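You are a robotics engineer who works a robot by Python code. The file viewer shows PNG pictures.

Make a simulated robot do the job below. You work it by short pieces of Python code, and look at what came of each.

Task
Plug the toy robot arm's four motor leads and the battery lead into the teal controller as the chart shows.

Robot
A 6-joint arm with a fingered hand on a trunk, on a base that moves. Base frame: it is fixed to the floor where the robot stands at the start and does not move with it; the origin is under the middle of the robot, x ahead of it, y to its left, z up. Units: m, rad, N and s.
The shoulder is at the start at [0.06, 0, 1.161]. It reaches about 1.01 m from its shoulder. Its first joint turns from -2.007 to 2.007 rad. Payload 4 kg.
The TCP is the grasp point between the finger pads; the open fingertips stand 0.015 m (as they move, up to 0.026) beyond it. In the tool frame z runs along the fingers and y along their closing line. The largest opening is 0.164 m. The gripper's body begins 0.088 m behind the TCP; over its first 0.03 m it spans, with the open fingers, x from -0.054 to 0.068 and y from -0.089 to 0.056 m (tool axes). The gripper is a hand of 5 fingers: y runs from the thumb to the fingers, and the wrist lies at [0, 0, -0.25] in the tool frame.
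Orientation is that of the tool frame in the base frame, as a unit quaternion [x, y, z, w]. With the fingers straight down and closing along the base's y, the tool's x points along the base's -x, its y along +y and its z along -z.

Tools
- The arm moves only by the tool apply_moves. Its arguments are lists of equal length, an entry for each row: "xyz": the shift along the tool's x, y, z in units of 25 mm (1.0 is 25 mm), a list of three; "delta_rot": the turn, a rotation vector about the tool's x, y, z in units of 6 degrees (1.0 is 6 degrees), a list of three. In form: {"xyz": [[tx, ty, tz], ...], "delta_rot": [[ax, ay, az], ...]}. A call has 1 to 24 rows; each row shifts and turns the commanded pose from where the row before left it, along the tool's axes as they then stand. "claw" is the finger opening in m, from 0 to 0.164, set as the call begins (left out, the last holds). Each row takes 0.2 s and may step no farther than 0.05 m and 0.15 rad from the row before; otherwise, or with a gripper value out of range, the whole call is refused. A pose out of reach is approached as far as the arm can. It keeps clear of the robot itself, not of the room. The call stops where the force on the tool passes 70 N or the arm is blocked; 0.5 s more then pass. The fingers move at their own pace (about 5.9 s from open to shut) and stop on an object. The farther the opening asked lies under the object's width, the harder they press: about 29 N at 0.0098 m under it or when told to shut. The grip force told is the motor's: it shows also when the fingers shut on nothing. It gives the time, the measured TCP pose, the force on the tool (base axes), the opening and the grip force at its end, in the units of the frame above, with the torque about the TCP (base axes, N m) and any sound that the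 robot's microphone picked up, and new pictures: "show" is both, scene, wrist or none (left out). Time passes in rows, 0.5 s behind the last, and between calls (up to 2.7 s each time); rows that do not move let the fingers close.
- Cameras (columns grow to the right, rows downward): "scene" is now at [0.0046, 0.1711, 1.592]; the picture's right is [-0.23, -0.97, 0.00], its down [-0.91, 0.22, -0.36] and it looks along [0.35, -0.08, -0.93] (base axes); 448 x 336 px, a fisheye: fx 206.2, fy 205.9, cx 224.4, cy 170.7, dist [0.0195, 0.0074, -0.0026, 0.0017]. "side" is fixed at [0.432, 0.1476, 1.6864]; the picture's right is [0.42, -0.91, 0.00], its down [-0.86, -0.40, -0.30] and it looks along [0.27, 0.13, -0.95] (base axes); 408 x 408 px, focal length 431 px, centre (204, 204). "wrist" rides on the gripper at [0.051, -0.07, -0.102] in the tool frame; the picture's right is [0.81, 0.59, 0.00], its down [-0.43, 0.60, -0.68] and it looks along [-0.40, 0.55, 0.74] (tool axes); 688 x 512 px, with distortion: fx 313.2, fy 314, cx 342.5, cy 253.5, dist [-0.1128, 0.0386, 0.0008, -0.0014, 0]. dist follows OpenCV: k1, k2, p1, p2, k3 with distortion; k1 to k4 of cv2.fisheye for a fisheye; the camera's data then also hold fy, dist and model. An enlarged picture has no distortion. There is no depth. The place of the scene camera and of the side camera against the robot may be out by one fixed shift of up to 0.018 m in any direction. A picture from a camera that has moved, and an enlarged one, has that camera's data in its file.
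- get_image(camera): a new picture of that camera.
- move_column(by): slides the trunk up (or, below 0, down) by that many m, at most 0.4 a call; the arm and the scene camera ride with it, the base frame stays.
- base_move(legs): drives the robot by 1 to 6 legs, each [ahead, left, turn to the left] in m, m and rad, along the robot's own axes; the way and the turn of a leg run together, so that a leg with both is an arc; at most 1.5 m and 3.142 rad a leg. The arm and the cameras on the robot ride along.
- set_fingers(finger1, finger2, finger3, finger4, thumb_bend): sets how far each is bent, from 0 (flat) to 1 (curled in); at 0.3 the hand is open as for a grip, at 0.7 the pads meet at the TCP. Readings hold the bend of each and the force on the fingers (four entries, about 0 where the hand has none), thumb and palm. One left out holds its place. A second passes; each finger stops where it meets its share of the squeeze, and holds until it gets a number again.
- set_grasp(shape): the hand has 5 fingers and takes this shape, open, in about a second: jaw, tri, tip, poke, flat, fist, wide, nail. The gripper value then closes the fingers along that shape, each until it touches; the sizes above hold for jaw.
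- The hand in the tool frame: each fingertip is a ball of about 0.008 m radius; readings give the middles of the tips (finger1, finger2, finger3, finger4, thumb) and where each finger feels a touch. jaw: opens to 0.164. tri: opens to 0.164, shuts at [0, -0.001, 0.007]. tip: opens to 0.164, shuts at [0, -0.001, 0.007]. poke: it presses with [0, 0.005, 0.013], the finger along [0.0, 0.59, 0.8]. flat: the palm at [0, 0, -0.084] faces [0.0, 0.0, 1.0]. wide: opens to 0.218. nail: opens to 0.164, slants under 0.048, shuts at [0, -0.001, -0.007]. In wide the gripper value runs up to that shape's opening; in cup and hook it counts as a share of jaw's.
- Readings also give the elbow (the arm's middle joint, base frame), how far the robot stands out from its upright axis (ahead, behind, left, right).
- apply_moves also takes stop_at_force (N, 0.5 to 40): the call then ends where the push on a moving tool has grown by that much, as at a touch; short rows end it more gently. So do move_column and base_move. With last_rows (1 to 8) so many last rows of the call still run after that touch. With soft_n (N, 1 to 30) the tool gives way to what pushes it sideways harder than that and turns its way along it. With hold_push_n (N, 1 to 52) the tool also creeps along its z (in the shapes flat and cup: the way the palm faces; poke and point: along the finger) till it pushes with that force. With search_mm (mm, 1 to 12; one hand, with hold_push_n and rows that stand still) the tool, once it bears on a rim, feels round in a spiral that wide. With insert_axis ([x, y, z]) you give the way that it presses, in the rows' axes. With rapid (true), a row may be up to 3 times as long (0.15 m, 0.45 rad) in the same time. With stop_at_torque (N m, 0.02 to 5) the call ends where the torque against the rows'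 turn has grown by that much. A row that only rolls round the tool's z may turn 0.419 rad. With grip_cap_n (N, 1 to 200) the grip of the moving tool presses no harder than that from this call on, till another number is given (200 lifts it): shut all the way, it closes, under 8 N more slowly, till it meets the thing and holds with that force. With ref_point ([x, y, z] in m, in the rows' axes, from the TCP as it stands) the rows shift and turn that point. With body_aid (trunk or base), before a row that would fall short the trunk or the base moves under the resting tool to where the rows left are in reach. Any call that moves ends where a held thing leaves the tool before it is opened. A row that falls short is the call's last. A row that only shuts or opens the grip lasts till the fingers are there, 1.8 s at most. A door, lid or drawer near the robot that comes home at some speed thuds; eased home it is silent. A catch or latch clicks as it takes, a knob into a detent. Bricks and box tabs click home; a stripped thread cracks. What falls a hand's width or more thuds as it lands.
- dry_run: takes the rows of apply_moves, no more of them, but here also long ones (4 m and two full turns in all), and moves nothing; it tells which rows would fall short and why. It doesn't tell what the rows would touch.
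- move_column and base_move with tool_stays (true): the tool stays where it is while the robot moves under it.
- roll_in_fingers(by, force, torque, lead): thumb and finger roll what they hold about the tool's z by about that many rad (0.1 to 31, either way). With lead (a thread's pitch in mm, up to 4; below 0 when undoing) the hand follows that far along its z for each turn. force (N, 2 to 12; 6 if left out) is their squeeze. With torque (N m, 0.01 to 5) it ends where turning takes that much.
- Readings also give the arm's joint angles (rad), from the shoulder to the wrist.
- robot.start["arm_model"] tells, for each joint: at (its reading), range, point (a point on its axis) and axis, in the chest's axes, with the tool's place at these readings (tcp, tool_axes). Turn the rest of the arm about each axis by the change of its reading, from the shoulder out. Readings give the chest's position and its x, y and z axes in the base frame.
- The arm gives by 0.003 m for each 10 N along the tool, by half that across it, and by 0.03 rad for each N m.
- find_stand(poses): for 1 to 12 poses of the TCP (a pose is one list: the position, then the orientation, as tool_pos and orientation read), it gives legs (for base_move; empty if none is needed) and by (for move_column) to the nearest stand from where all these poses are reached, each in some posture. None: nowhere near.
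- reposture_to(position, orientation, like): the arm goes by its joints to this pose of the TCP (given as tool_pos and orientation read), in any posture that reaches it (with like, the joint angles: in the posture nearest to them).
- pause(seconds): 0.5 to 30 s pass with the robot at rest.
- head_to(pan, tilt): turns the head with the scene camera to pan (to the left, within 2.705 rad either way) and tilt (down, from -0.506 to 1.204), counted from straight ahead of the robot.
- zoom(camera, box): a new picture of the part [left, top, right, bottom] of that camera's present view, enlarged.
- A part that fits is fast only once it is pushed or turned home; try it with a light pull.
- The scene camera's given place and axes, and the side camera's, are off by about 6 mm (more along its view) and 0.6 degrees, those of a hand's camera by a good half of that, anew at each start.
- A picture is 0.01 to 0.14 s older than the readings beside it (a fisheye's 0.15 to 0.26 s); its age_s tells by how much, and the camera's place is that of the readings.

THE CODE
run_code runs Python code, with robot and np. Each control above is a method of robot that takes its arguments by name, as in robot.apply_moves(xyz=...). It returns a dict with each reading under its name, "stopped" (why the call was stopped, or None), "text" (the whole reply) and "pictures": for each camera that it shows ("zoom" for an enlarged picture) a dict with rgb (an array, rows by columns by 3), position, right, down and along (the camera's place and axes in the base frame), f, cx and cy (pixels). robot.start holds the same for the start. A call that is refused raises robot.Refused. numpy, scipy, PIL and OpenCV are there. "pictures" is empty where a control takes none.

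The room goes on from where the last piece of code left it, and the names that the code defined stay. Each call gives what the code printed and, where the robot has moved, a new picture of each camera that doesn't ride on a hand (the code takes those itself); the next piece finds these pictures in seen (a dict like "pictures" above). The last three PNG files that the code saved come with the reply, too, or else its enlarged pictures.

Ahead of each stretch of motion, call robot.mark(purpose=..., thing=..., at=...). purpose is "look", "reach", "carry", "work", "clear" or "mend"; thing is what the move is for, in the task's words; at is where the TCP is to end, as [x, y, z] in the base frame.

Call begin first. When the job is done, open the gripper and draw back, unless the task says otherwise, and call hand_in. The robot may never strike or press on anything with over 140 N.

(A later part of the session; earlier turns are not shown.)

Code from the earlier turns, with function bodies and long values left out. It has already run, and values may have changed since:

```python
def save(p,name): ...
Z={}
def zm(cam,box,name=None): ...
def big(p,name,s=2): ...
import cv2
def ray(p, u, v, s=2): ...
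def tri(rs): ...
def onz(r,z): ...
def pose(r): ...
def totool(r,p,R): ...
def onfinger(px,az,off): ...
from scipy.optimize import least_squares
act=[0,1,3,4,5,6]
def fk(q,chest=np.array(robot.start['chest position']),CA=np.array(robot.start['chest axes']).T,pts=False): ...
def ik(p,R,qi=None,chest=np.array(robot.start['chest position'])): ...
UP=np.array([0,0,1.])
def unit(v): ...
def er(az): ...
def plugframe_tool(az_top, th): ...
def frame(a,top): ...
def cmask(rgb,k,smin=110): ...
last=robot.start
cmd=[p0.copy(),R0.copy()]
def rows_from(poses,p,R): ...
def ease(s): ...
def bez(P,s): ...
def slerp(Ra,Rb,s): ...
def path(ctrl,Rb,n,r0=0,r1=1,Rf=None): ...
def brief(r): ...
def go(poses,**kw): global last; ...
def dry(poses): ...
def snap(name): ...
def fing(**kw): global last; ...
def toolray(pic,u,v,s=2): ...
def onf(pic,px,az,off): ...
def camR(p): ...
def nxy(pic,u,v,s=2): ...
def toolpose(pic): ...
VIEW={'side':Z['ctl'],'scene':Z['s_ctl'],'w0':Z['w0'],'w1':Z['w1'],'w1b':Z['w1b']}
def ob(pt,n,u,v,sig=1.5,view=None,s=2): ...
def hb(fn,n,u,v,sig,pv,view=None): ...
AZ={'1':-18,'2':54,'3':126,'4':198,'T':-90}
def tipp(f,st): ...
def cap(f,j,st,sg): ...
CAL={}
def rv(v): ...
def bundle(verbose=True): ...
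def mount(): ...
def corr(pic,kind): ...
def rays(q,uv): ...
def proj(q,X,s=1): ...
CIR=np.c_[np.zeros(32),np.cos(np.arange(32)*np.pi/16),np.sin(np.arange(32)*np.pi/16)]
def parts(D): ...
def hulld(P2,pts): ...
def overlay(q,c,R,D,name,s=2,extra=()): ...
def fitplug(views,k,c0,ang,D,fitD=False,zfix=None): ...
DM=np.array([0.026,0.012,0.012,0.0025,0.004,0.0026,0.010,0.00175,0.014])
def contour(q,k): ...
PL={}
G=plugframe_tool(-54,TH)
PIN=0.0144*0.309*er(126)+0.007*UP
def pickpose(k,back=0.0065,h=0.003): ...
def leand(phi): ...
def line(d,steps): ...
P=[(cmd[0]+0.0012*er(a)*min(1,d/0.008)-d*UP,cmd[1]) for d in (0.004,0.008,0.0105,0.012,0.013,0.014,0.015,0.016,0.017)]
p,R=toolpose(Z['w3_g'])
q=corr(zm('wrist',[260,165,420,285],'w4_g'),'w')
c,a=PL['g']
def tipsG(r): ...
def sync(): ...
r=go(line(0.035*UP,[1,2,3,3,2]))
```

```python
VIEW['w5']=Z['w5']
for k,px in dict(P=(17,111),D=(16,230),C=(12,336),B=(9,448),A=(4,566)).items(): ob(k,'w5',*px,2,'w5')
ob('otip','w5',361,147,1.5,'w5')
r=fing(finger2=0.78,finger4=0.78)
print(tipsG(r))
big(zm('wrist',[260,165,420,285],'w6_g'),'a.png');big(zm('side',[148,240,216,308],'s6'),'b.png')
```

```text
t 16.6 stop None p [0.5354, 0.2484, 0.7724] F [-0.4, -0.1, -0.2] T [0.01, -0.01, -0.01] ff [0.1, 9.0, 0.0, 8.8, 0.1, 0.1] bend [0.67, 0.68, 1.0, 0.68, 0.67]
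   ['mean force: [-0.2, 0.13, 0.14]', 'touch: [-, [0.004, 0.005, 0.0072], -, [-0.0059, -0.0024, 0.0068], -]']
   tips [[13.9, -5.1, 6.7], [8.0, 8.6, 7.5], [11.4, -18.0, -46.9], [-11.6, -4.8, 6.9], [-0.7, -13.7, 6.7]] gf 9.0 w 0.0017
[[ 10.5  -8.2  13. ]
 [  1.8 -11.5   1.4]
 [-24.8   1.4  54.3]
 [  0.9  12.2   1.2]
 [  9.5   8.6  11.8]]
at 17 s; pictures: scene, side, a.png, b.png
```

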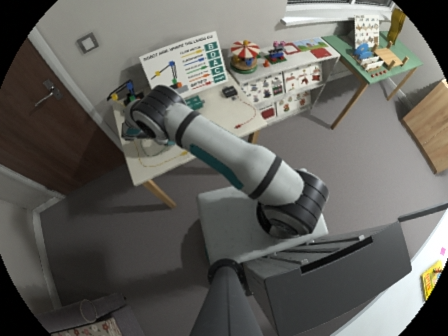

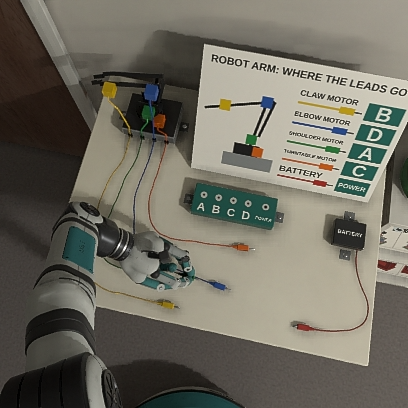

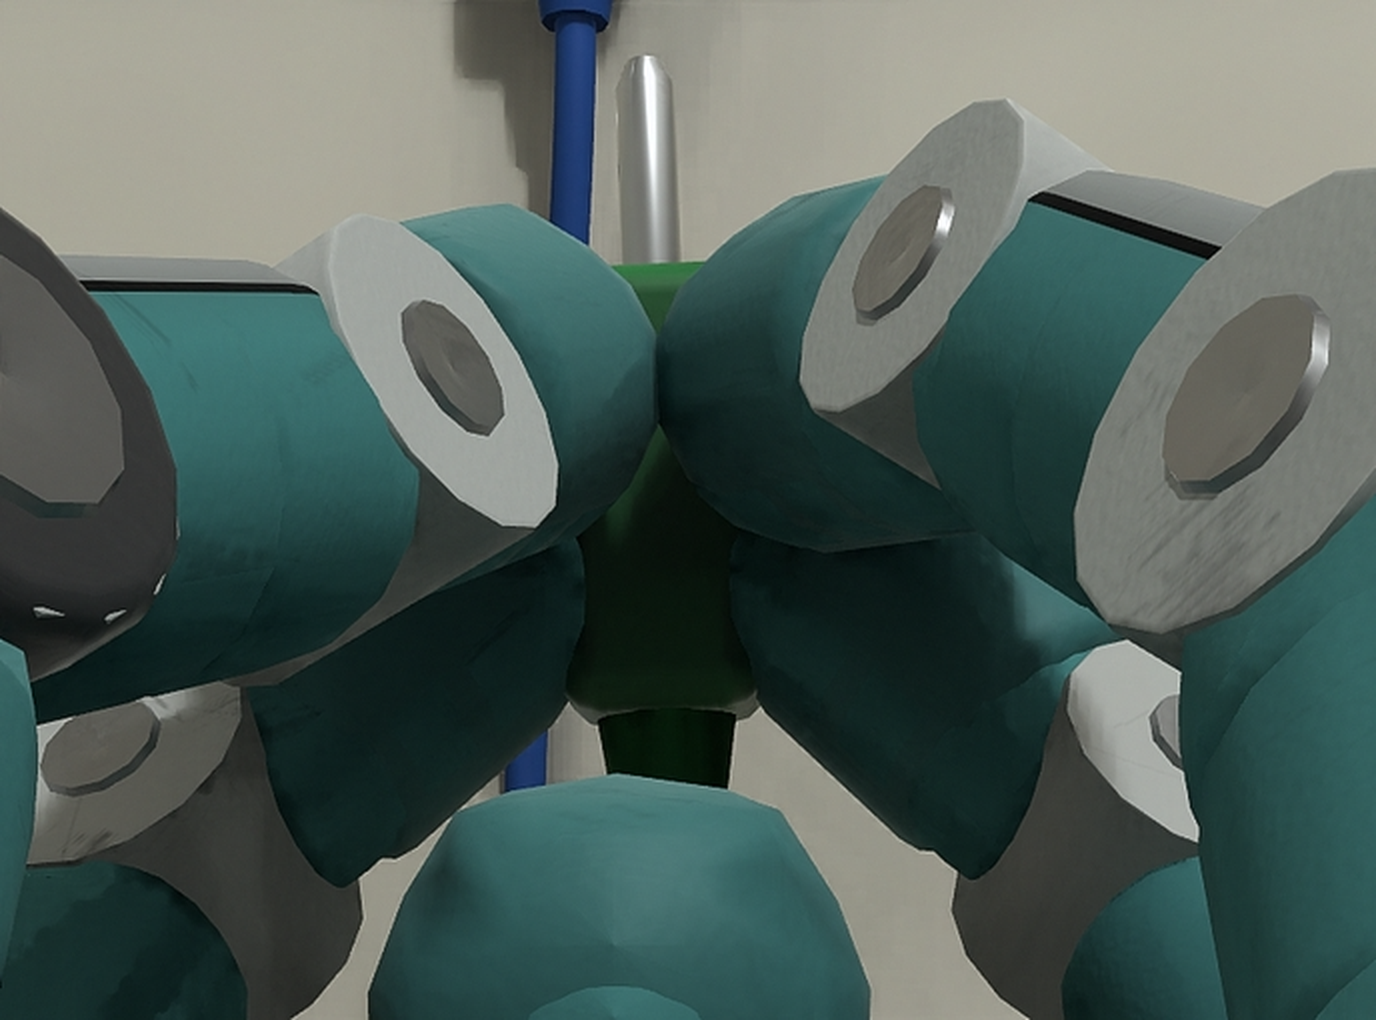

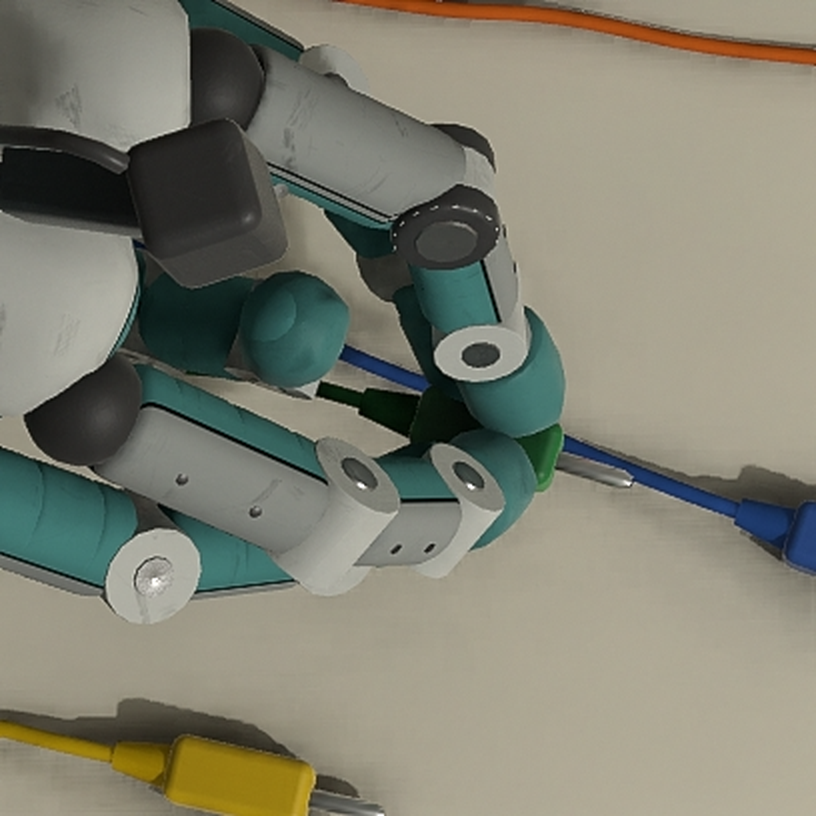

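```python
bundle()
sd0=corr(robot.start['pictures']['side'],'side');sc0=corr(Z['sc'],'scene')
TL,e=tri([ray(sd0,204,44,1),ray(sc0,273,306)]);print('chart TL',TL,e)
BR,e=tri([ray(sd0,370,202,1),ray(sc0,659,453)]);print('chart BR',BR,e)
BL=CAL['XchartBL'];nch=unit(np.cross(BR-BL,TL-BL));print(nch)
for nm,a,b in (('ymotor',(109,90),(178,486)),('bmotor',(152,92),(247,443)),('clampg',(142,138),(287,562))): print(nm,tri([ray(sd0,*a,1),ray(sc0,*b)]))
def check(P):
    q=np.array(last['joint angles'])
    for p,R in P:
        q,e=ik(p,R,q)
        pts=[(p+R@[0,0,-0.25],0.055),(p+R@(mount()[0]+[0.004,-0.005,-0.005]),0.02)]+[(p+R@(0.045*er(a)-0.095*UP),0.014) for a in AZ.values()]+[(p+R@(0.05*er(a)-0.038*UP),0.011) for a in AZ.values()]
        print(p.round(3),q[act].round(2),round(e,3),'chart',round(min((x-BL)@nch-rr for x,rr in pts),3),'low',round(min(x[2]-rr for x,rr in pts),3))
TIP=PIN+G@[0.036,0.0,-0.0015]
Ri=frame(-UP,leand(65))@G.T
tg=CAL['XA']+0.014*UP-Ri@TIP
P=path([cmd[0]+[0.03,0,0.08],tg+[-0.02,0,0.06],tg],Ri,20,0.0,0.95)
check(P);dry(P)
```

```text
XA [721.1 287.1 748.2] [1.1 0.8 1. ]
XB [728.8 254.  748.2] [1.1 0.7 1. ]
XC [736.5 220.8 748.2] [1.1 0.7 1. ]
XD [744.1 187.7 748.2] [1.1 0.7 1. ]
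XP [753.2 148.8 748.2] [1.2 0.8 1. ]
Xbtip [554.  145.7 723.8] [0.6 0.7 0.9]
XchartBL [777.4 347.4 723.1] [1.6 1.3 1.6]
XctlFRtop [718.2 116.6 746.1] [1.1 0.9 1.1]
Xgtip [539.4 213.6 724.1] [0.5 0.6 1. ]
Xotip [659.5 133.3 723.8] [0.8 0.8 0.9]
Xrtip [542.1  -4.7 723.9] [0.8 1.2 1. ]
XscrewR [753.1 110.7 723.8] [1.4 1.  1.5]
XtblFR [ 534.  -178.3  713.2] [1.5 2.1 4.3]
Xytip [473.8 228.3 723.8] [0.6 0.7 1. ]
mp [ 57.3 -39.1] [0.4 1.3]
md [43.7 -7. ] [0.3 0.8]
mt [28.9  7.4] [0.3 0.7]
offp [9.3] [0.9]
offd [7.8] [0.3]
ot [90.7  6.7] [0.6 0.7]
mount [ 2.6 -0.4 -8.1  3.1 -0.3 -1.1] [0.4 0.6 1.  2.3 2.6 2.3]
Vside [  1.3   4.3 -11.1   2.   -2.9   2.3] [3.3 3.3 4.  3.5 3.6 2.2]
Vscene [ 12.4   1.   -9.3   4.7   1.9 -10.1] [5.  5.7 6.3 5.1 5.9 3.5]
Vw0 [-1.4 -0.9 -0.9 -0.6 -0.6 -0.1] [1.1 1.6 1.4 2.3 2.3 2.1]
Vw1 [ 0.4  0.2 -0.   0.2 -0.1  0.4] [0.4 0.4 0.5 1.4 1.4 1.4]
Vw1b [ 0.4 -0.  -0.1  0.  -0.3  0. ] [0.4 0.4 0.5 1.4 1.4 1.3]
Vw2 [-0.2 -0.2  0.6 -0.5 -0.3 -0.2] [0.4 0.4 0.5 1.5 1.5 1.4]
Vw5 [-0.5  0.2 -0.3 -0.1  0.6  0.3] [0.5 0.4 0.5 1.4 1.5 1.4]
cost 18.374300573938534 [] [0.1 0.3 0.8 0.8 0.7 0.1 0.4 0.3 0.2 0.5 0.1 0.7 0.3 1.1 0.9 0.2 0.2 1.1 0.9 0.3]
chart TL [0.9238 0.3803 0.9818] [0.0007 0.0007]
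chart BR [ 0.8892 -0.0718  0.6928] [0.0021 0.0021]
[-0.8268 -0.2566  0.5005]
ymotor (array([0.813 , 0.5544, 0.8653]), array([0.0003, 0.0003]))
bmotor (array([0.8375, 0.4606, 0.8856]), array([0.0001, 0.0001]))
clampg (array([0.7961, 0.4872, 0.7234]), array([0.0004, 0.0004]))
[0.536 0.248 0.773] [-0.76  1.28  1.19 -0.66  1.35 -1.16] 0.0 chart 0.199 low 0.749
[0.538 0.248 0.778] [-0.75  1.24  1.22 -0.65  1.32 -1.16] 0.0 chart 0.201 low 0.756
[0.542 0.248 0.785] [-0.74  1.2   1.26 -0.63  1.27 -1.17] 0.0 chart 0.202 low 0.767
[0.548 0.249 0.794] [-0.72  1.14  1.31 -0.6   1.21 -1.18] 0.0 chart 0.203 low 0.78
[0.556 0.25  0.804] [-0.69  1.09  1.35 -0.56  1.14 -1.21] 0.0 chart 0.203 low 0.795
[0.567 0.251 0.814] [-0.65  1.03  1.39 -0.51  1.07 -1.25] 0.0 chart 0.201 low 0.811
[0.58  0.254 0.822] [-0.61  0.99  1.41 -0.44  0.99 -1.3 ] 0.0 chart 0.196 low 0.826
[0.596 0.256 0.83 ] [-0.56  0.95  1.43 -0.36  0.91 -1.38] 0.0 chart 0.189 low 0.841
[0.613 0.259 0.835] [-0.51  0.93  1.43 -0.24  0.83 -1.48] 0.0 chart 0.179 low 0.853
[0.631 0.263 0.839] [-0.46  0.92  1.42 -0.11  0.77 -1.6 ] 0.0 chart 0.168 low 0.862
[0.649 0.266 0.84 ] [-0.41  0.93  1.41  0.06  0.71 -1.75] 0.0 chart 0.156 low 0.862
[0.665 0.269 0.838] [-0.36  0.95  1.39  0.24  0.68 -1.91] 0.0 chart 0.142 low 0.855
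[0.68  0.272 0.835] [-0.32  0.98  1.37  0.44  0.66 -2.08] 0.0 chart 0.13 low 0.846
[0.692 0.274 0.83 ] [-0.28  1.01  1.35  0.62  0.66 -2.24] 0.0 chart 0.118 low 0.836
[0.702 0.276 0.824] [-0.25  1.05  1.32  0.79  0.68 -2.39] 0.0 chart 0.107 low 0.825
[0.709 0.277 0.817] [-0.22  1.09  1.3   0.93  0.7  -2.51] 0.0 chart 0.099 low 0.814
[0.714 0.278 0.811] [-0.2   1.12  1.28  1.04  0.73 -2.6 ] 0.0 chart 0.092 low 0.804
[0.717 0.278 0.806] [-0.19  1.14  1.27  1.07  0.74 -2.62] 0.0 chart 0.087 low 0.798
[0.719 0.278 0.802] [-0.19  1.16  1.25  1.07  0.74 -2.62] 0.0 chart 0.084 low 0.794
[0.719 0.278 0.801] [-0.19  1.16  1.25  1.07  0.74 -2.62] 0.0 chart 0.083 low 0.793
max step 18.449944839479773 mm 0.12579977990443406 rad
every row is in reach
fingertips at the last pose, as now bent (base frame): [[0.71, 0.276, 0.789], [0.709, 0.287, 0.798], [0.71, 0.233, 0.824], [0.732, 0.283, 0.798], [0.726, 0.273, 0.789]]
at 17 s; pictures: scene, side
```

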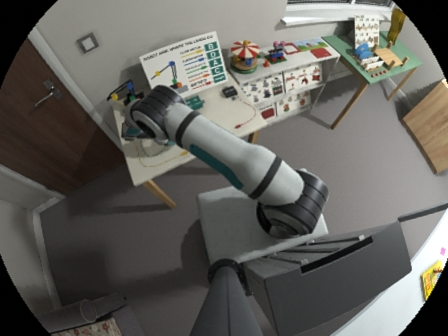

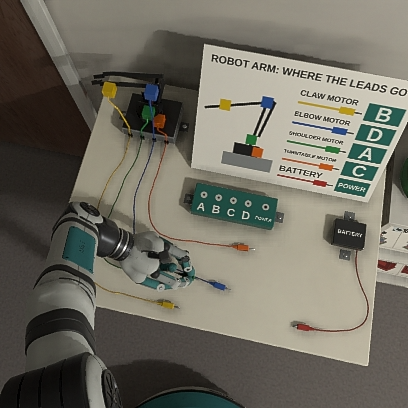

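```python
BR=onz(ray(sc0,659,453),BL[2]);nch=unit(np.cross(BR-BL,TL-BL));print(BR,nch)
robot.mark(purpose='carry',thing='green shoulder motor lead plug',at=tg.tolist())
r=go(P)
print(tipsG(r),r['joint angles'])
big(zm('wrist',[265,95,415,235],'w7_g'),'a.png');big(zm('side',[170,160,238,228],'s7'),'b.png');big(zm('scene',[140,82,205,140],'c7'),'c.png');snap('w7')
print(toolpose(Z['w7'])[0],cmd[0])
```

```text
[ 0.8592 -0.0614  0.7231] [-0.8482 -0.1698  0.5016]
t 21.0 stop None p [0.7212, 0.2783, 0.8039] F [-0.3, -0.6, -0.3] T [0.0, 0.01, 0.02] ff [0.1, 8.9, 0.0, 8.7, 0.0, 0.0] bend [0.67, 0.68, 1.0, 0.68, 0.67]
   ['touch: [-, [0.0036, 0.0053, 0.0069], -, [-0.0062, -0.0021, 0.0073], -]', "joints allow a turn about the tool's z of: [5.585, -0.349]"]
   err mm [2.0053 0.4394 3.1977] deg [ 0.2815 -0.0077  0.1816]
[[ 10.5  -8.2  13. ]
 [  1.8 -11.5   1.4]
 [-24.8   1.4  54.3]
 [  0.9  12.2   1.2]
 [  9.5   8.6  11.8]] [-0.188, 1.145, 0.0, 1.267, 1.077, 0.747, -2.641]
[0.7201 0.2792 0.8023] [0.7192 0.2779 0.8007]
at 21 s; pictures: scene, side, a.png, b.png, c.png
```

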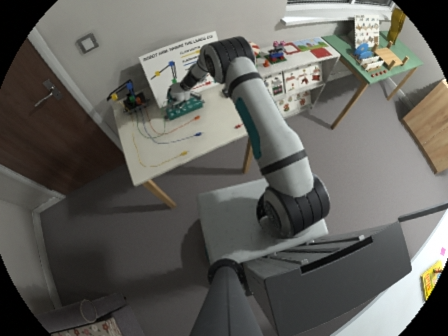

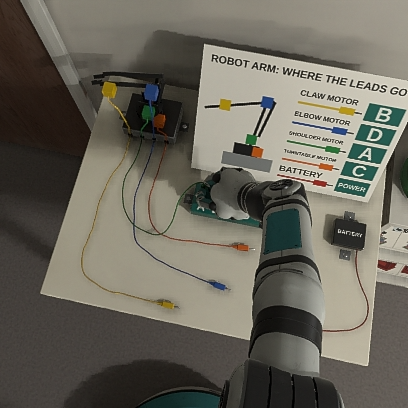

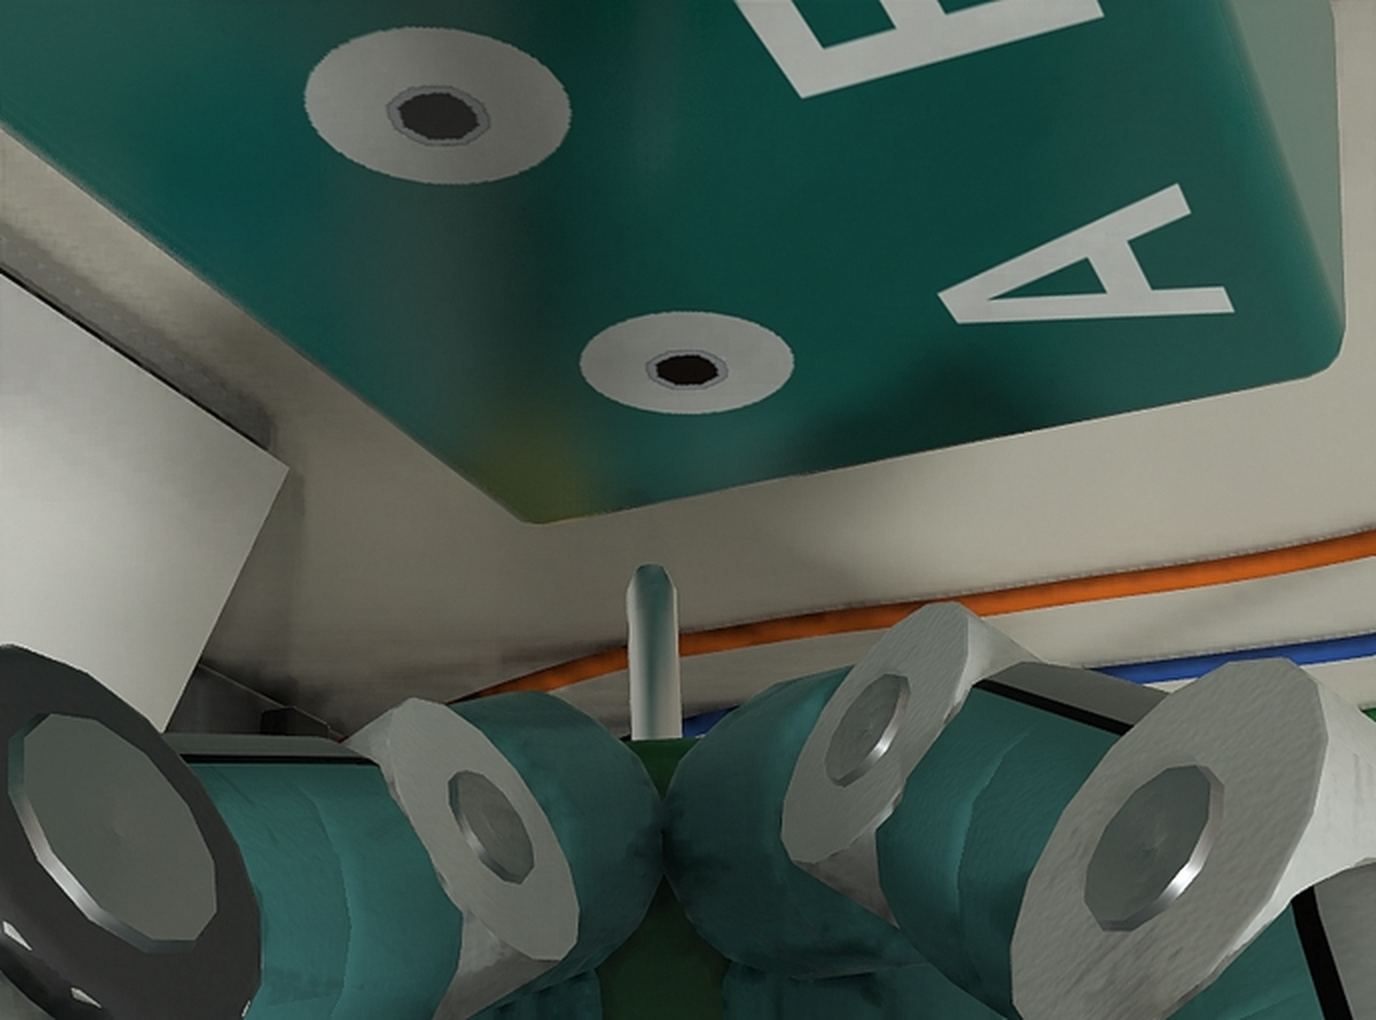

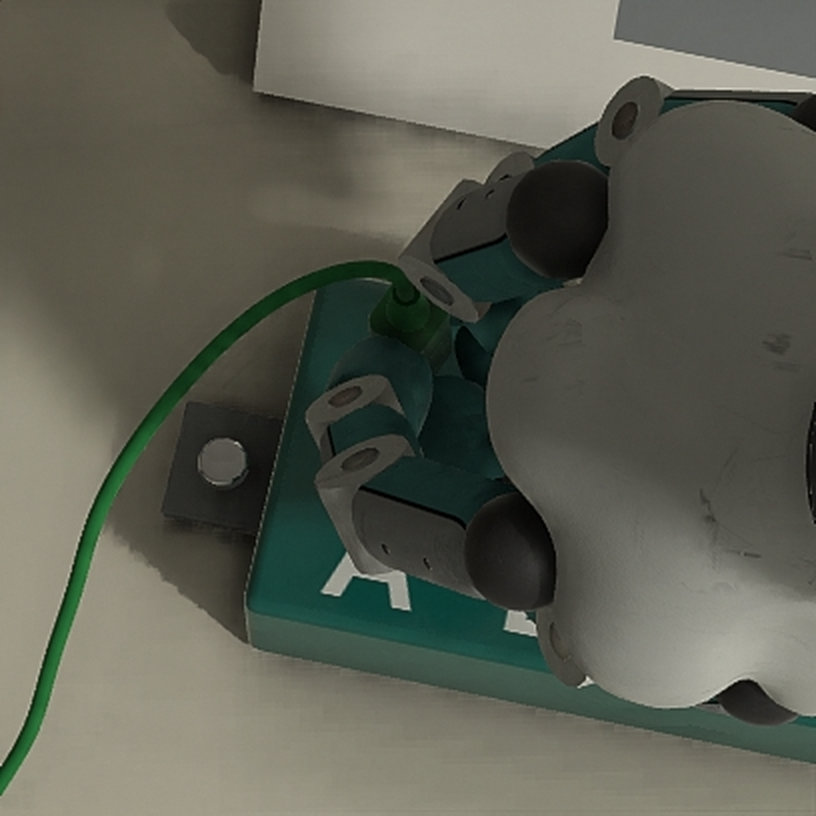

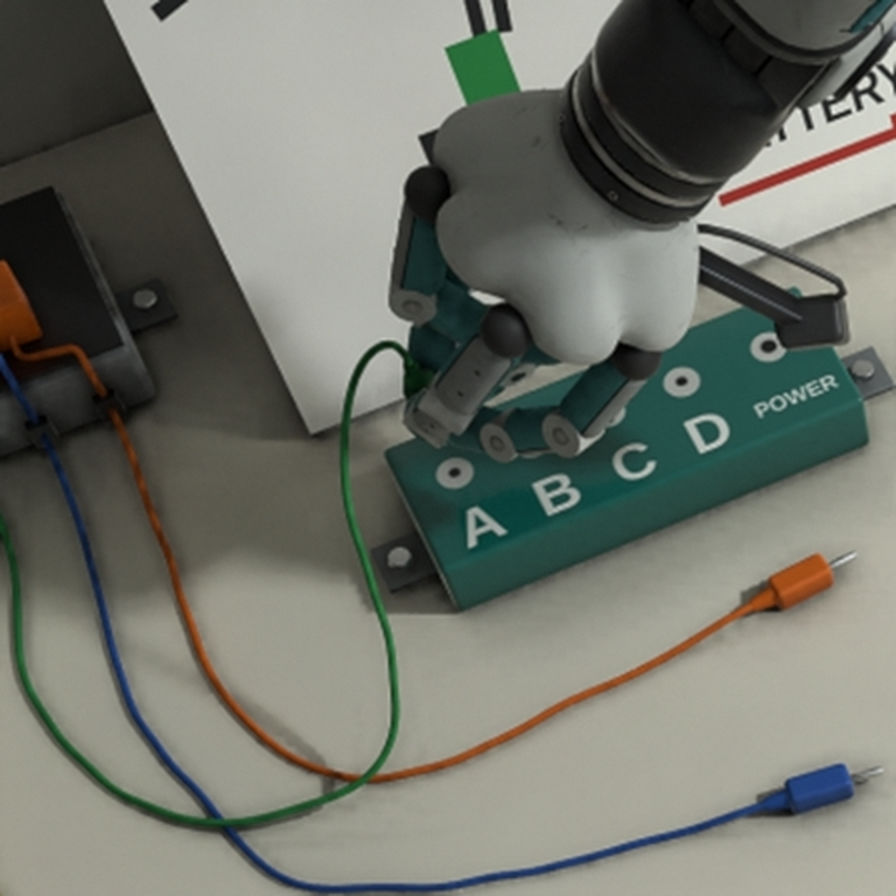

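```python
def ring(pic,uv,rad):
    # centre of the grey socket ring near uv (zoom pixels)
    im=pic['rgb'].astype(float);sat=(im[...,1]-im[...,0])/(im[...,1]+5)
    m=(sat<0.3).astype(np.uint8);m=cv2.morphologyEx(m,cv2.MORPH_OPEN,np.ones((3,3)))
    best=None
    for c in cv2.findContours(m,cv2.RETR_LIST,cv2.CHAIN_APPROX_NONE)[0]:
        if len(c)<30: continue
        (x,y),(a,b),an=cv2.fitEllipse(c)
        if np.hypot(x-uv[0],y-uv[1])<rad and 0.8<max(a,b)/2/rad<1.25 and abs(cv2.contourArea(c)/(np.pi*a*b/4)-1)<0.02: best=(x,y,a,b)
    return best
def addrings(n,view):
    q=corr(Z[n],'w')
    for k in 'ABCDP':
        X=CAL['X'+k];C=proj(q,X+0.00775*CIR[:,[1,2,0]]);uv=proj(q,X)[0]
        if C.min()<0 or C[:,0].max()>687 or C[:,1].max()>509: continue
        (x,y),(a,b),_=cv2.fitEllipse(C.astype(np.float32))
        e=ring(q,(x,y),max(a,b)/2);print(k,np.round((x,y,a,b),1),None if e is None else np.round(e,1))
        if e: ob(k,n,e[0]+uv[0]-x,e[1]+uv[1]-y,0.6,view,s=1)
VIEW['w7']=Z['w7']
zm('wrist',[120,0,400,200],'w7_s');big(Z['w7_s'],'a.png')
addrings('w7_g','w7');addrings('w7_s','w7')
ob('chartBL','w7_g',289,468,3,'w7')
bundle()
big(zm('wrist',[260,165,420,285],'w7_p'),'b.png')
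```

```text
A [338.2 167.   53.8 109.1] [342.9 181.   50.5 106.7]
A [538.1 364.4  34.8  70.5] [541.  373.7  32.7  68.7]
B [455.3 277.4  53.2  88.9] [460.5 290.6  50.4  85.8]
C [318.  133.2  85.5 128.6] [329.1 154.8  80.4 121.8]
XA [721.  288.  749.5] [0.6 0.6 0.6]
XB [728.7 254.9 749.5] [0.6 0.6 0.6]
XC [736.4 221.8 749.6] [0.6 0.5 0.6]
XD [744.1 188.6 749.5] [0.7 0.6 0.6]
XP [753.2 149.8 749.5] [0.7 0.6 0.6]
Xbtip [553.9 146.4 725. ] [0.5 0.6 0.7]
XchartBL [776.8 348.2 725.4] [0.9 1.  0.8]
XctlFRtop [718.3 117.5 747.3] [0.8 0.7 0.9]
Xgtip [539.3 214.4 725.2] [0.5 0.5 0.8]
Xotip [659.5 134.1 725. ] [0.6 0.6 0.7]
Xrtip [542.1  -4.2 725. ] [0.7 1.  0.8]
XscrewR [753.2 111.6 725. ] [1.1 0.9 1.3]
XtblFR [ 534.3 -178.   713.9] [1.5 1.7 4.3]
Xytip [473.6 229.  725. ] [0.6 0.6 0.8]
mp [ 57.4 -40. ] [0.3 1.3]
md [43.8 -7.9] [0.2 0.7]
mt [29.   6.7] [0.3 0.6]
offp [9.3] [0.9]
offd [7.8] [0.3]
ot [91.  6.] [0.5 0.7]
mount [ 2.5  0.3 -9.5  3.2  0.1 -1.7] [0.4 0.5 0.6 2.1 2.1 2.2]
Vside [ 1.5  5.1 -9.2  1.7 -2.5  3.3] [3.  3.3 2.9 3.5 3.3 2. ]
Vscene [11.2  1.2 -8.2  4.9  1.  -9.3] [4.6 5.7 5.8 5.1 5.8 3.3]
Vw0 [-1.3 -0.5 -0.9  0.2 -0.9  0.5] [1.  1.2 1.3 2.1 2.3 1.8]
Vw1 [ 0.4  0.5  0.   0.1 -0.1  0.7] [0.4 0.4 0.5 1.4 1.4 1.4]
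Vw1b [ 0.5  0.2 -0.   0.1 -0.4  0.2] [0.4 0.4 0.5 1.4 1.4 1.3]
Vw2 [-0.3 -0.2  0.6 -0.5 -0.3 -0.2] [0.4 0.4 0.5 1.5 1.5 1.4]
Vw5 [-0.5  0.2 -0.3 -0.1  0.5  0.2] [0.5 0.4 0.5 1.4 1.4 1.4]
Vw7 [ 0.1 -0.6 -0.2 -0.   0.2  0. ] [0.5 0.6 0.5 1.4 1.5 1.4]
cost 21.441480741850512 [] [0.2 0.4 0.4 1.  0.6 0.3 0.5 0.2 0.2 0.5 0.3 0.8 0.2 1.1 0.7 0.3 0.3 1.1 1.2 0.1]
at 21 s; pictures: a.png, b.png
```

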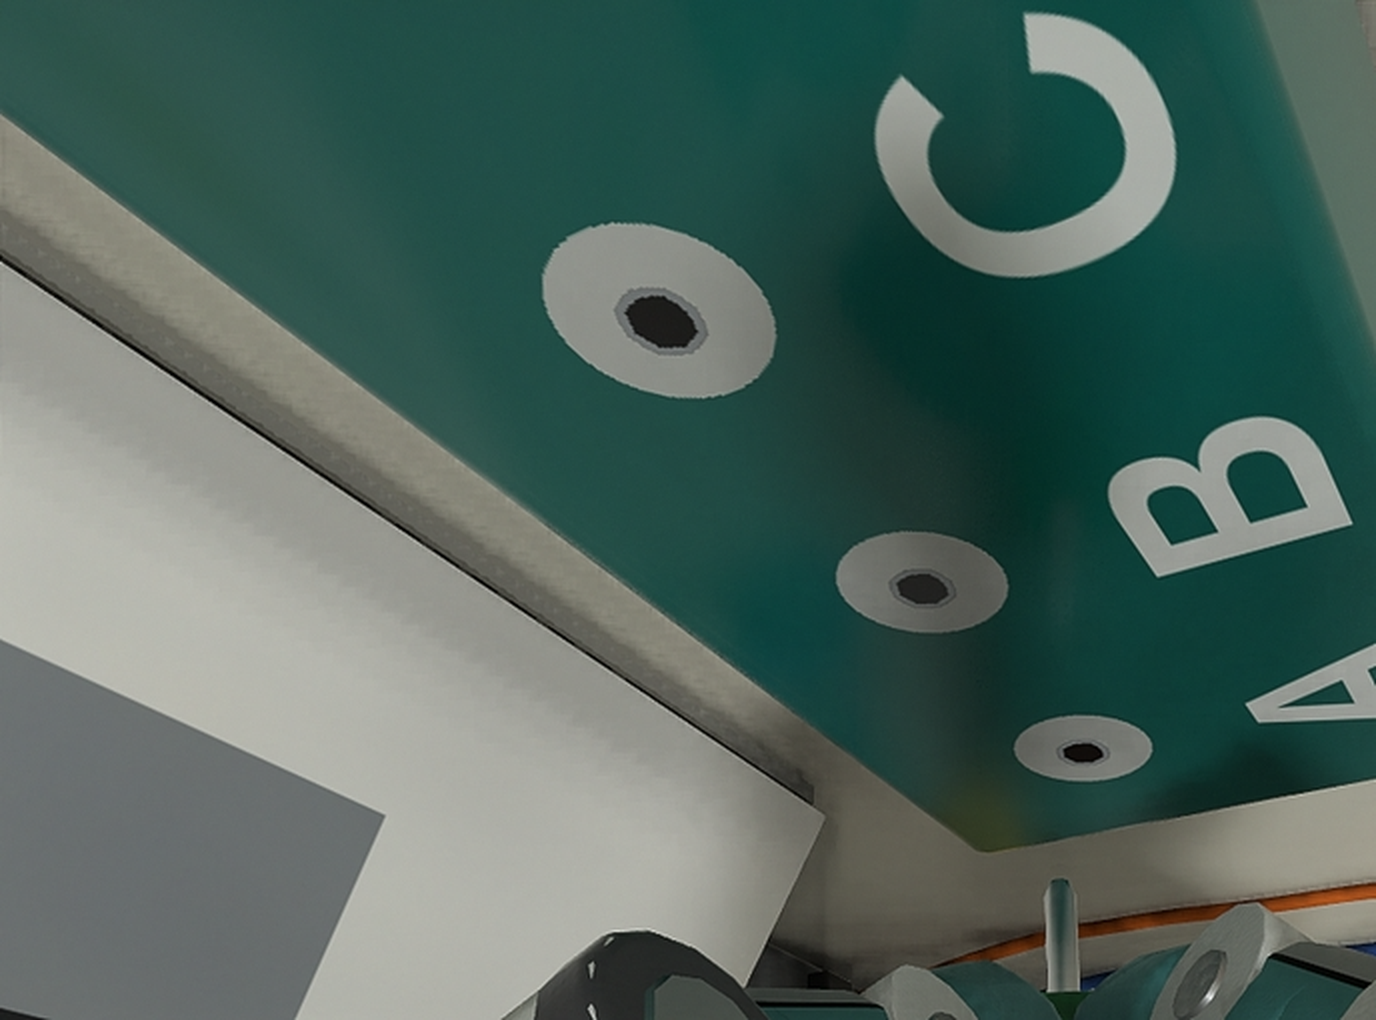

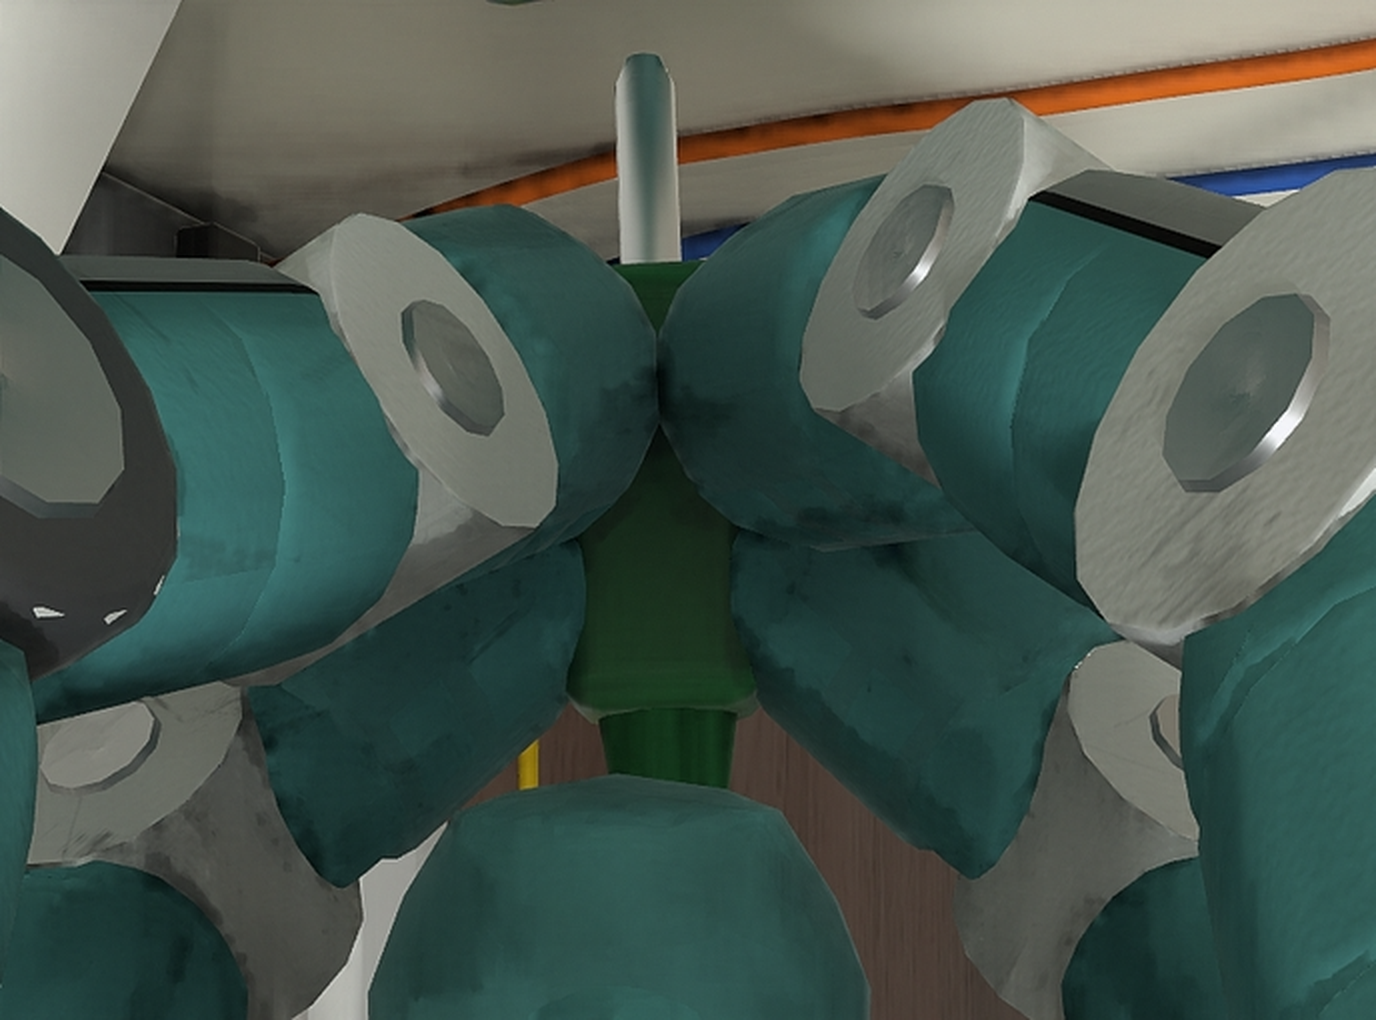

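```python
def feats(q,c,R,D):
    L,W,Hh,r,r1,r2,Ls,rp,Lp=D
    P=lambda X:proj(q,c+np.atleast_2d(X)@R.T,2)
    an=np.linspace(0,2*np.pi,90)
    tipc=P([L/2+Lp,0,0])[0];tipv=P(CIR*(rp-0.0008)+[L/2+Lp,0,0])[:,1].min()
    fv=P(np.c_[L/2-r+r*np.cos(an),0*an,Hh/2-r+r*np.sin(an)])[:,1].min()
    rvv=max(P(np.c_[-L/2+r+r*np.cos(an),0*an,Hh/2-r+r*np.sin(an)])[:,1].max(),P([-L/2,0,r1])[0,1])
    return np.array([tipc[0],tipv,P([L/2+0.001,0,0])[0,0],fv,P([-L/2-0.001,0,0])[0,0],rvv])
def inhand(pic,f,D=DM,extra=None,hp=(-0.0015,0.001),pp=(0,2.0),bias=0):
    q=corr(pic,'t')
    def mk(x): return PIN+G@x[:3],G@rv([0,x[3],x[4]])
    def res(x):
        c,R=mk(x)
        return np.r_[(feats(q,c,R,D)+bias-f)/1.2,(x[2]-hp[0])/hp[1],(x[3]-np.radians(pp[0]))/np.radians(pp[1]),extra(c,R) if extra else []]
    s=least_squares(res,[0.008,0,-0.002,0,0],x_scale=0.001);c,R=mk(s.x);t=c+R[:,0]*(D[0]/2+D[8])
    print('centre',(s.x[:3]*1000).round(1),'pitch,yaw',np.degrees(s.x[3:]).round(1),'tipG',((t-PIN)@G*1000).round(1),'res',s.fun.round(1))
    return t,R
p,R=toolpose(Z['w3_g']);h3=0.7253-(p+R@PIN)[2];print('h3',h3)
inhand(Z['w3_g'],[678,118,679,324,684,762],hp=(h3,0.0001),pp=(0,0.1))
inhand(Z['w3_g'],[678,118,679,324,684,762],hp=(h3,0.01),pp=(0,10))
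inhand(Z['w4_g'],[651,84,657,289,669,731],hp=(h3,0.01),pp=(0,10))
f7=[642,54,651,263,667,711]
inhand(Z['w7_p'],f7,hp=(h3,0.01),pp=(0,10))
t,Rp=inhand(Z['w7_p'],f7)
def tpose(v): 
    p,R=toolpose(VIEW[v]);return p+CAL['V'+v][:3],rv(CAL['V'+v][3:])@R
p,R=tpose('w7');qs=corr(Z['s7'],'side')
c=p+R@(t-0.027*Rp[:,0]);overlay(qs,c,R@Rp,DM,'a.png',3)
overlay(corr(Z['c7'],'scene'),c,R@Rp,DM,'b.png',3,extra=[CAL['XA']])
print('boot top in side',proj(qs,p+R@(t-0.05*Rp[:,0]),2))
print('hole-tip in G axes',(CAL['XA']-p-R@t)@(R@G)*1000,'axis',R@Rp[:,0])
```

```text
h3 -0.004471415137469292
centre [ 5.3 -1.  -4.6] pitch,yaw [0.1 0.7] tipG [32.3 -0.7 -4.6] res [-0.3 -3.2  0.4  0.4 -0.1  2.6 -1.   1. ]
centre [ 5.4 -1.  -4.8] pitch,yaw [1.6 0.7] tipG [32.4 -0.6 -5.5] res [-0.3 -0.   0.4  0.  -0.1 -0.  -0.   0.2]
centre [ 6.8  0.1 -2.5] pitch,yaw [2.4 1.8] tipG [33.7  0.9 -3.6] res [ 0.2 -0.  -0.2  0.   0.1 -0.   0.2  0.2]
centre [ 7.7  0.3 -0.7] pitch,yaw [1.4 2.3] tipG [34.7  1.4 -1.3] res [ 0.5 -0.  -0.7  0.1  0.2 -0.   0.4  0.1]
centre [ 7.9  0.3 -1.2] pitch,yaw [0.9 2.3] tipG [34.8  1.4 -1.6] res [ 0.5 -0.2 -0.7  0.5  0.2 -0.2  0.3  0.5]
boot top in side [[412.9976 296.4026]]
hole-tip in G axes [15.2967 -2.5763  0.3432] axis [ 0.0444  0.0113 -0.9989]
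at 21 s; pictures: a.png, b.png
```

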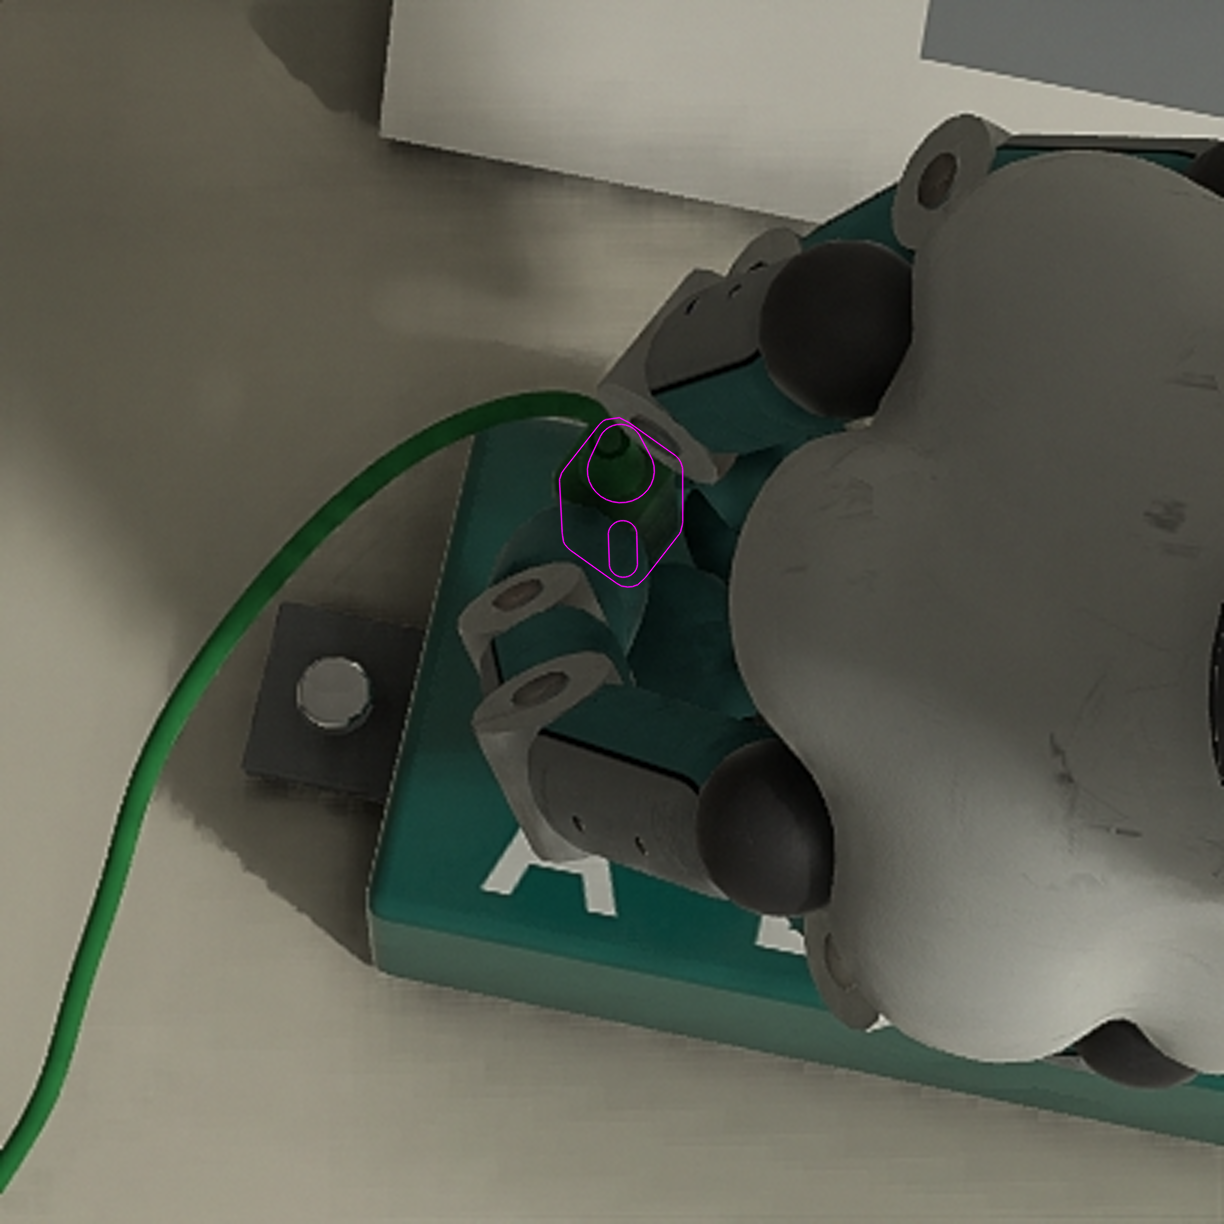

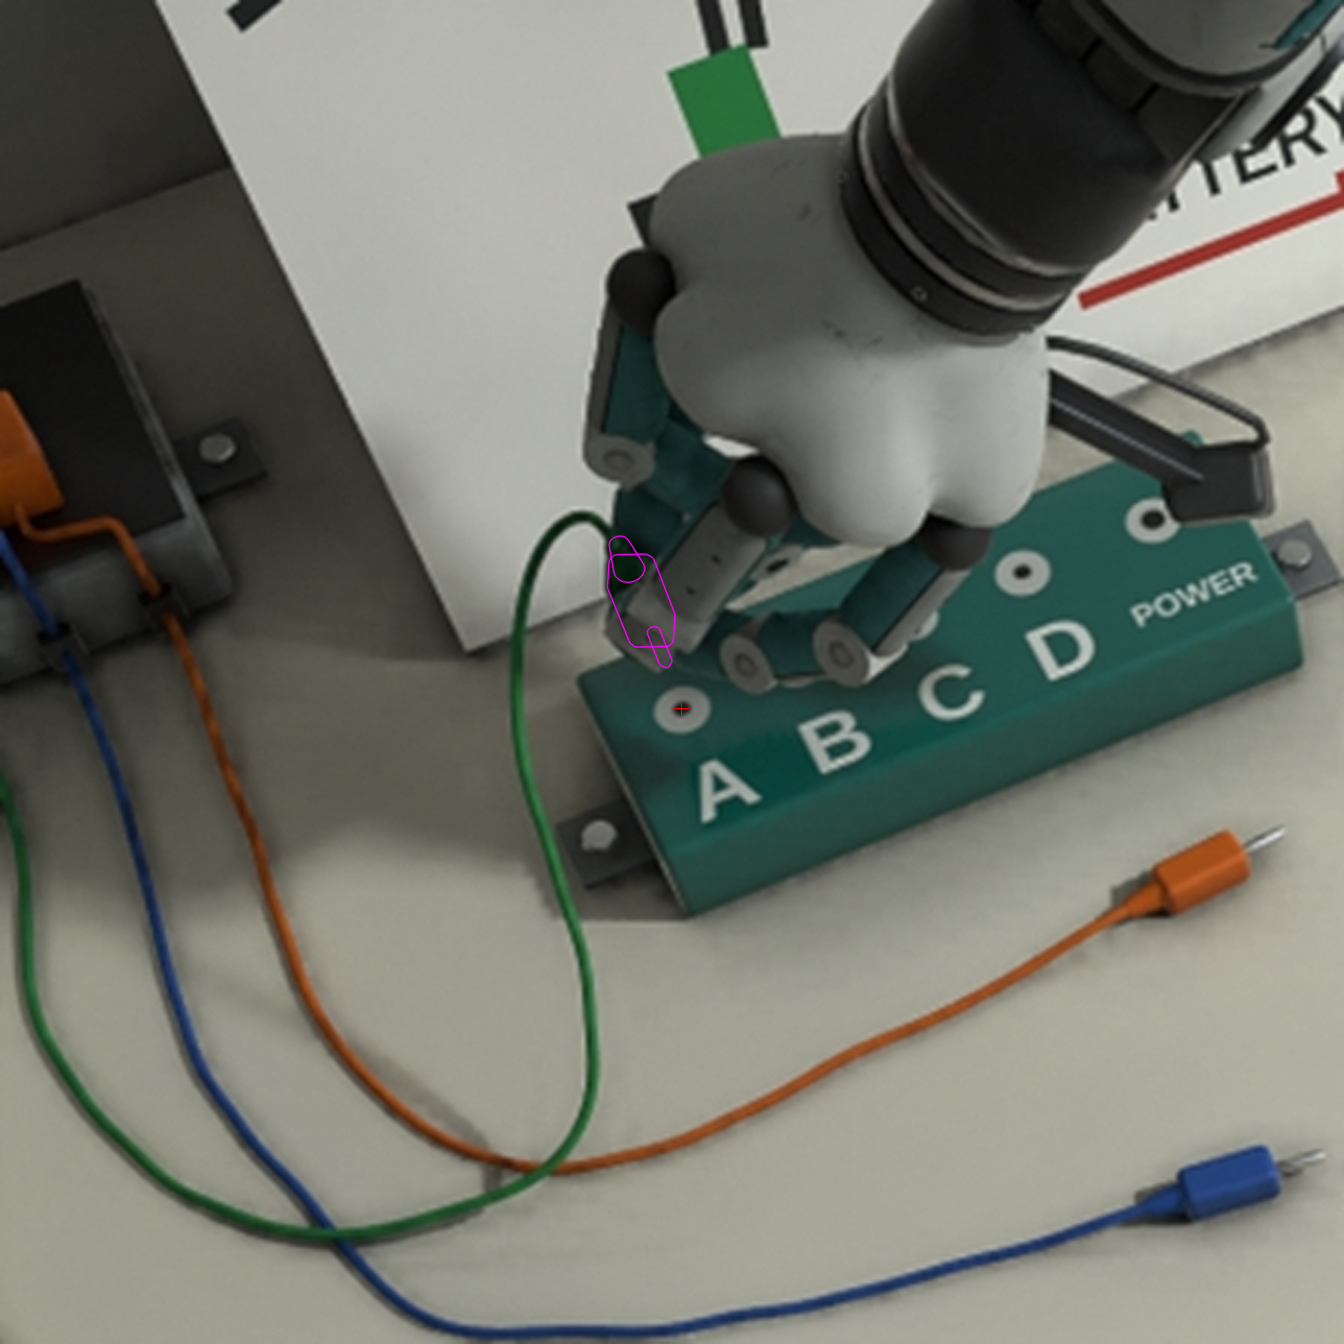

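```python
BIAS=np.array([0,3.2,0,-0.4,0,-2.6])
t,Rp=inhand(Z['w7_p'],f7,bias=BIAS,hp=(-0.002,0.0006),pp=(0,1.5))
def minrot(a,b):
    v=np.cross(a,b);return rv(unit(v)*np.arctan2(np.linalg.norm(v),a@b))
def aim(p,R,t,Rp,X,h):
    R2=minrot(R@Rp[:,0],-UP)@R; return X+h*UP-R2@t,R2
cmd[0],cmd[1]=tpose('w7')
p2,R2=aim(*cmd,t,Rp,CAL['XA'],0.0015)
robot.mark(purpose='carry',thing='green plug to socket A',at=p2.tolist())
r=go(path([p2+0.004*UP,p2],R2,5,0,0.8))
def socket_tool(k,name=None):
    # position of socket k in the tool frame, from the rings seen now
    pic=zm('wrist',[120,20,400,220],name);q=corr(pic,'w');O=[]
    for kk in 'ABCDP':
        X=CAL['X'+kk];C=proj(q,X+0.0076*CIR[:,[1,2,0]]);uv=proj(q,X)[0]
        if C.min()<0 or C[:,0].max()>687 or C[:,1].max()>509: continue
        (x,y),(a,b),_=cv2.fitEllipse(C.astype(np.float32));e=ring(q,(x,y),max(a,b)/2)
        if e: O.append((kk,np.array(e)))
    def f(d):
        out=[d/0.0008]
        for kk,e in O:
            C=proj(q,CAL['X'+kk]+d+RR*CIR[:,[1,2,0]]);m=(C.max(0)+C.min(0))/2
            out.append((m-e[:2])/0.4)
        return np.concatenate(out)
    s=least_squares(f,np.zeros(3),x_scale=0.001);p,R=toolpose(pic)
    print('rings',[o[0] for o in O],'shift',(s.x*1000).round(2),'res',s.fun[3:].round(1))
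    return p-s.x,R
RR=0.0076
p,R=socket_tool('A','w8_s')
print('hole-tip',(CAL['XA']-p-R@t)@(R@G)*1000,'axis',R@Rp[:,0],(p-cmd[0])*1000)
q=corr(zm('wrist',[280,130,395,215],'w8'),'t');overlay(q,t-0.027*Rp[:,0],Rp,DM,'a.png',extra=[R.T@(CAL['XA']-p)])
big(zm('scene',[150,95,185,125],'c8'),'b.png')
```

```text
centre [ 7.9  0.3 -1.5] pitch,yaw [-0.6  2.3] tipG [34.9  1.4 -1.2] res [ 0.5 -0.2 -0.7  0.8  0.2 -0.6  0.8 -0.4]
t 22.2 stop None p [0.7174, 0.2778, 0.7887] F [-0.2, 0.5, 0.0] T [0.05, 0.05, -0.01] ff [0.0, 8.9, 0.0, 8.7, 0.0, 0.0] bend [0.67, 0.68, 1.0, 0.68, 0.67]
   ['touch: [-, [0.004, 0.0054, 0.0071], -, [-0.0056, -0.0015, 0.007], -]', "joints allow a turn about the tool's z of: [5.585, -0.349]"]
   err mm [-1.7136 -0.8422  0.3154] deg [ 0.0073  0.1673 -0.0702]
rings ['C'] shift [-0.01 -0.06 -0.08] res [0. 0.]
hole-tip [ 1.3544  1.2073 -0.3899] axis [-0.0041 -0.0011 -1.    ] [-1.047  -0.1207 -0.0801]
at 22 s; pictures: scene, side, a.png, b.png
```

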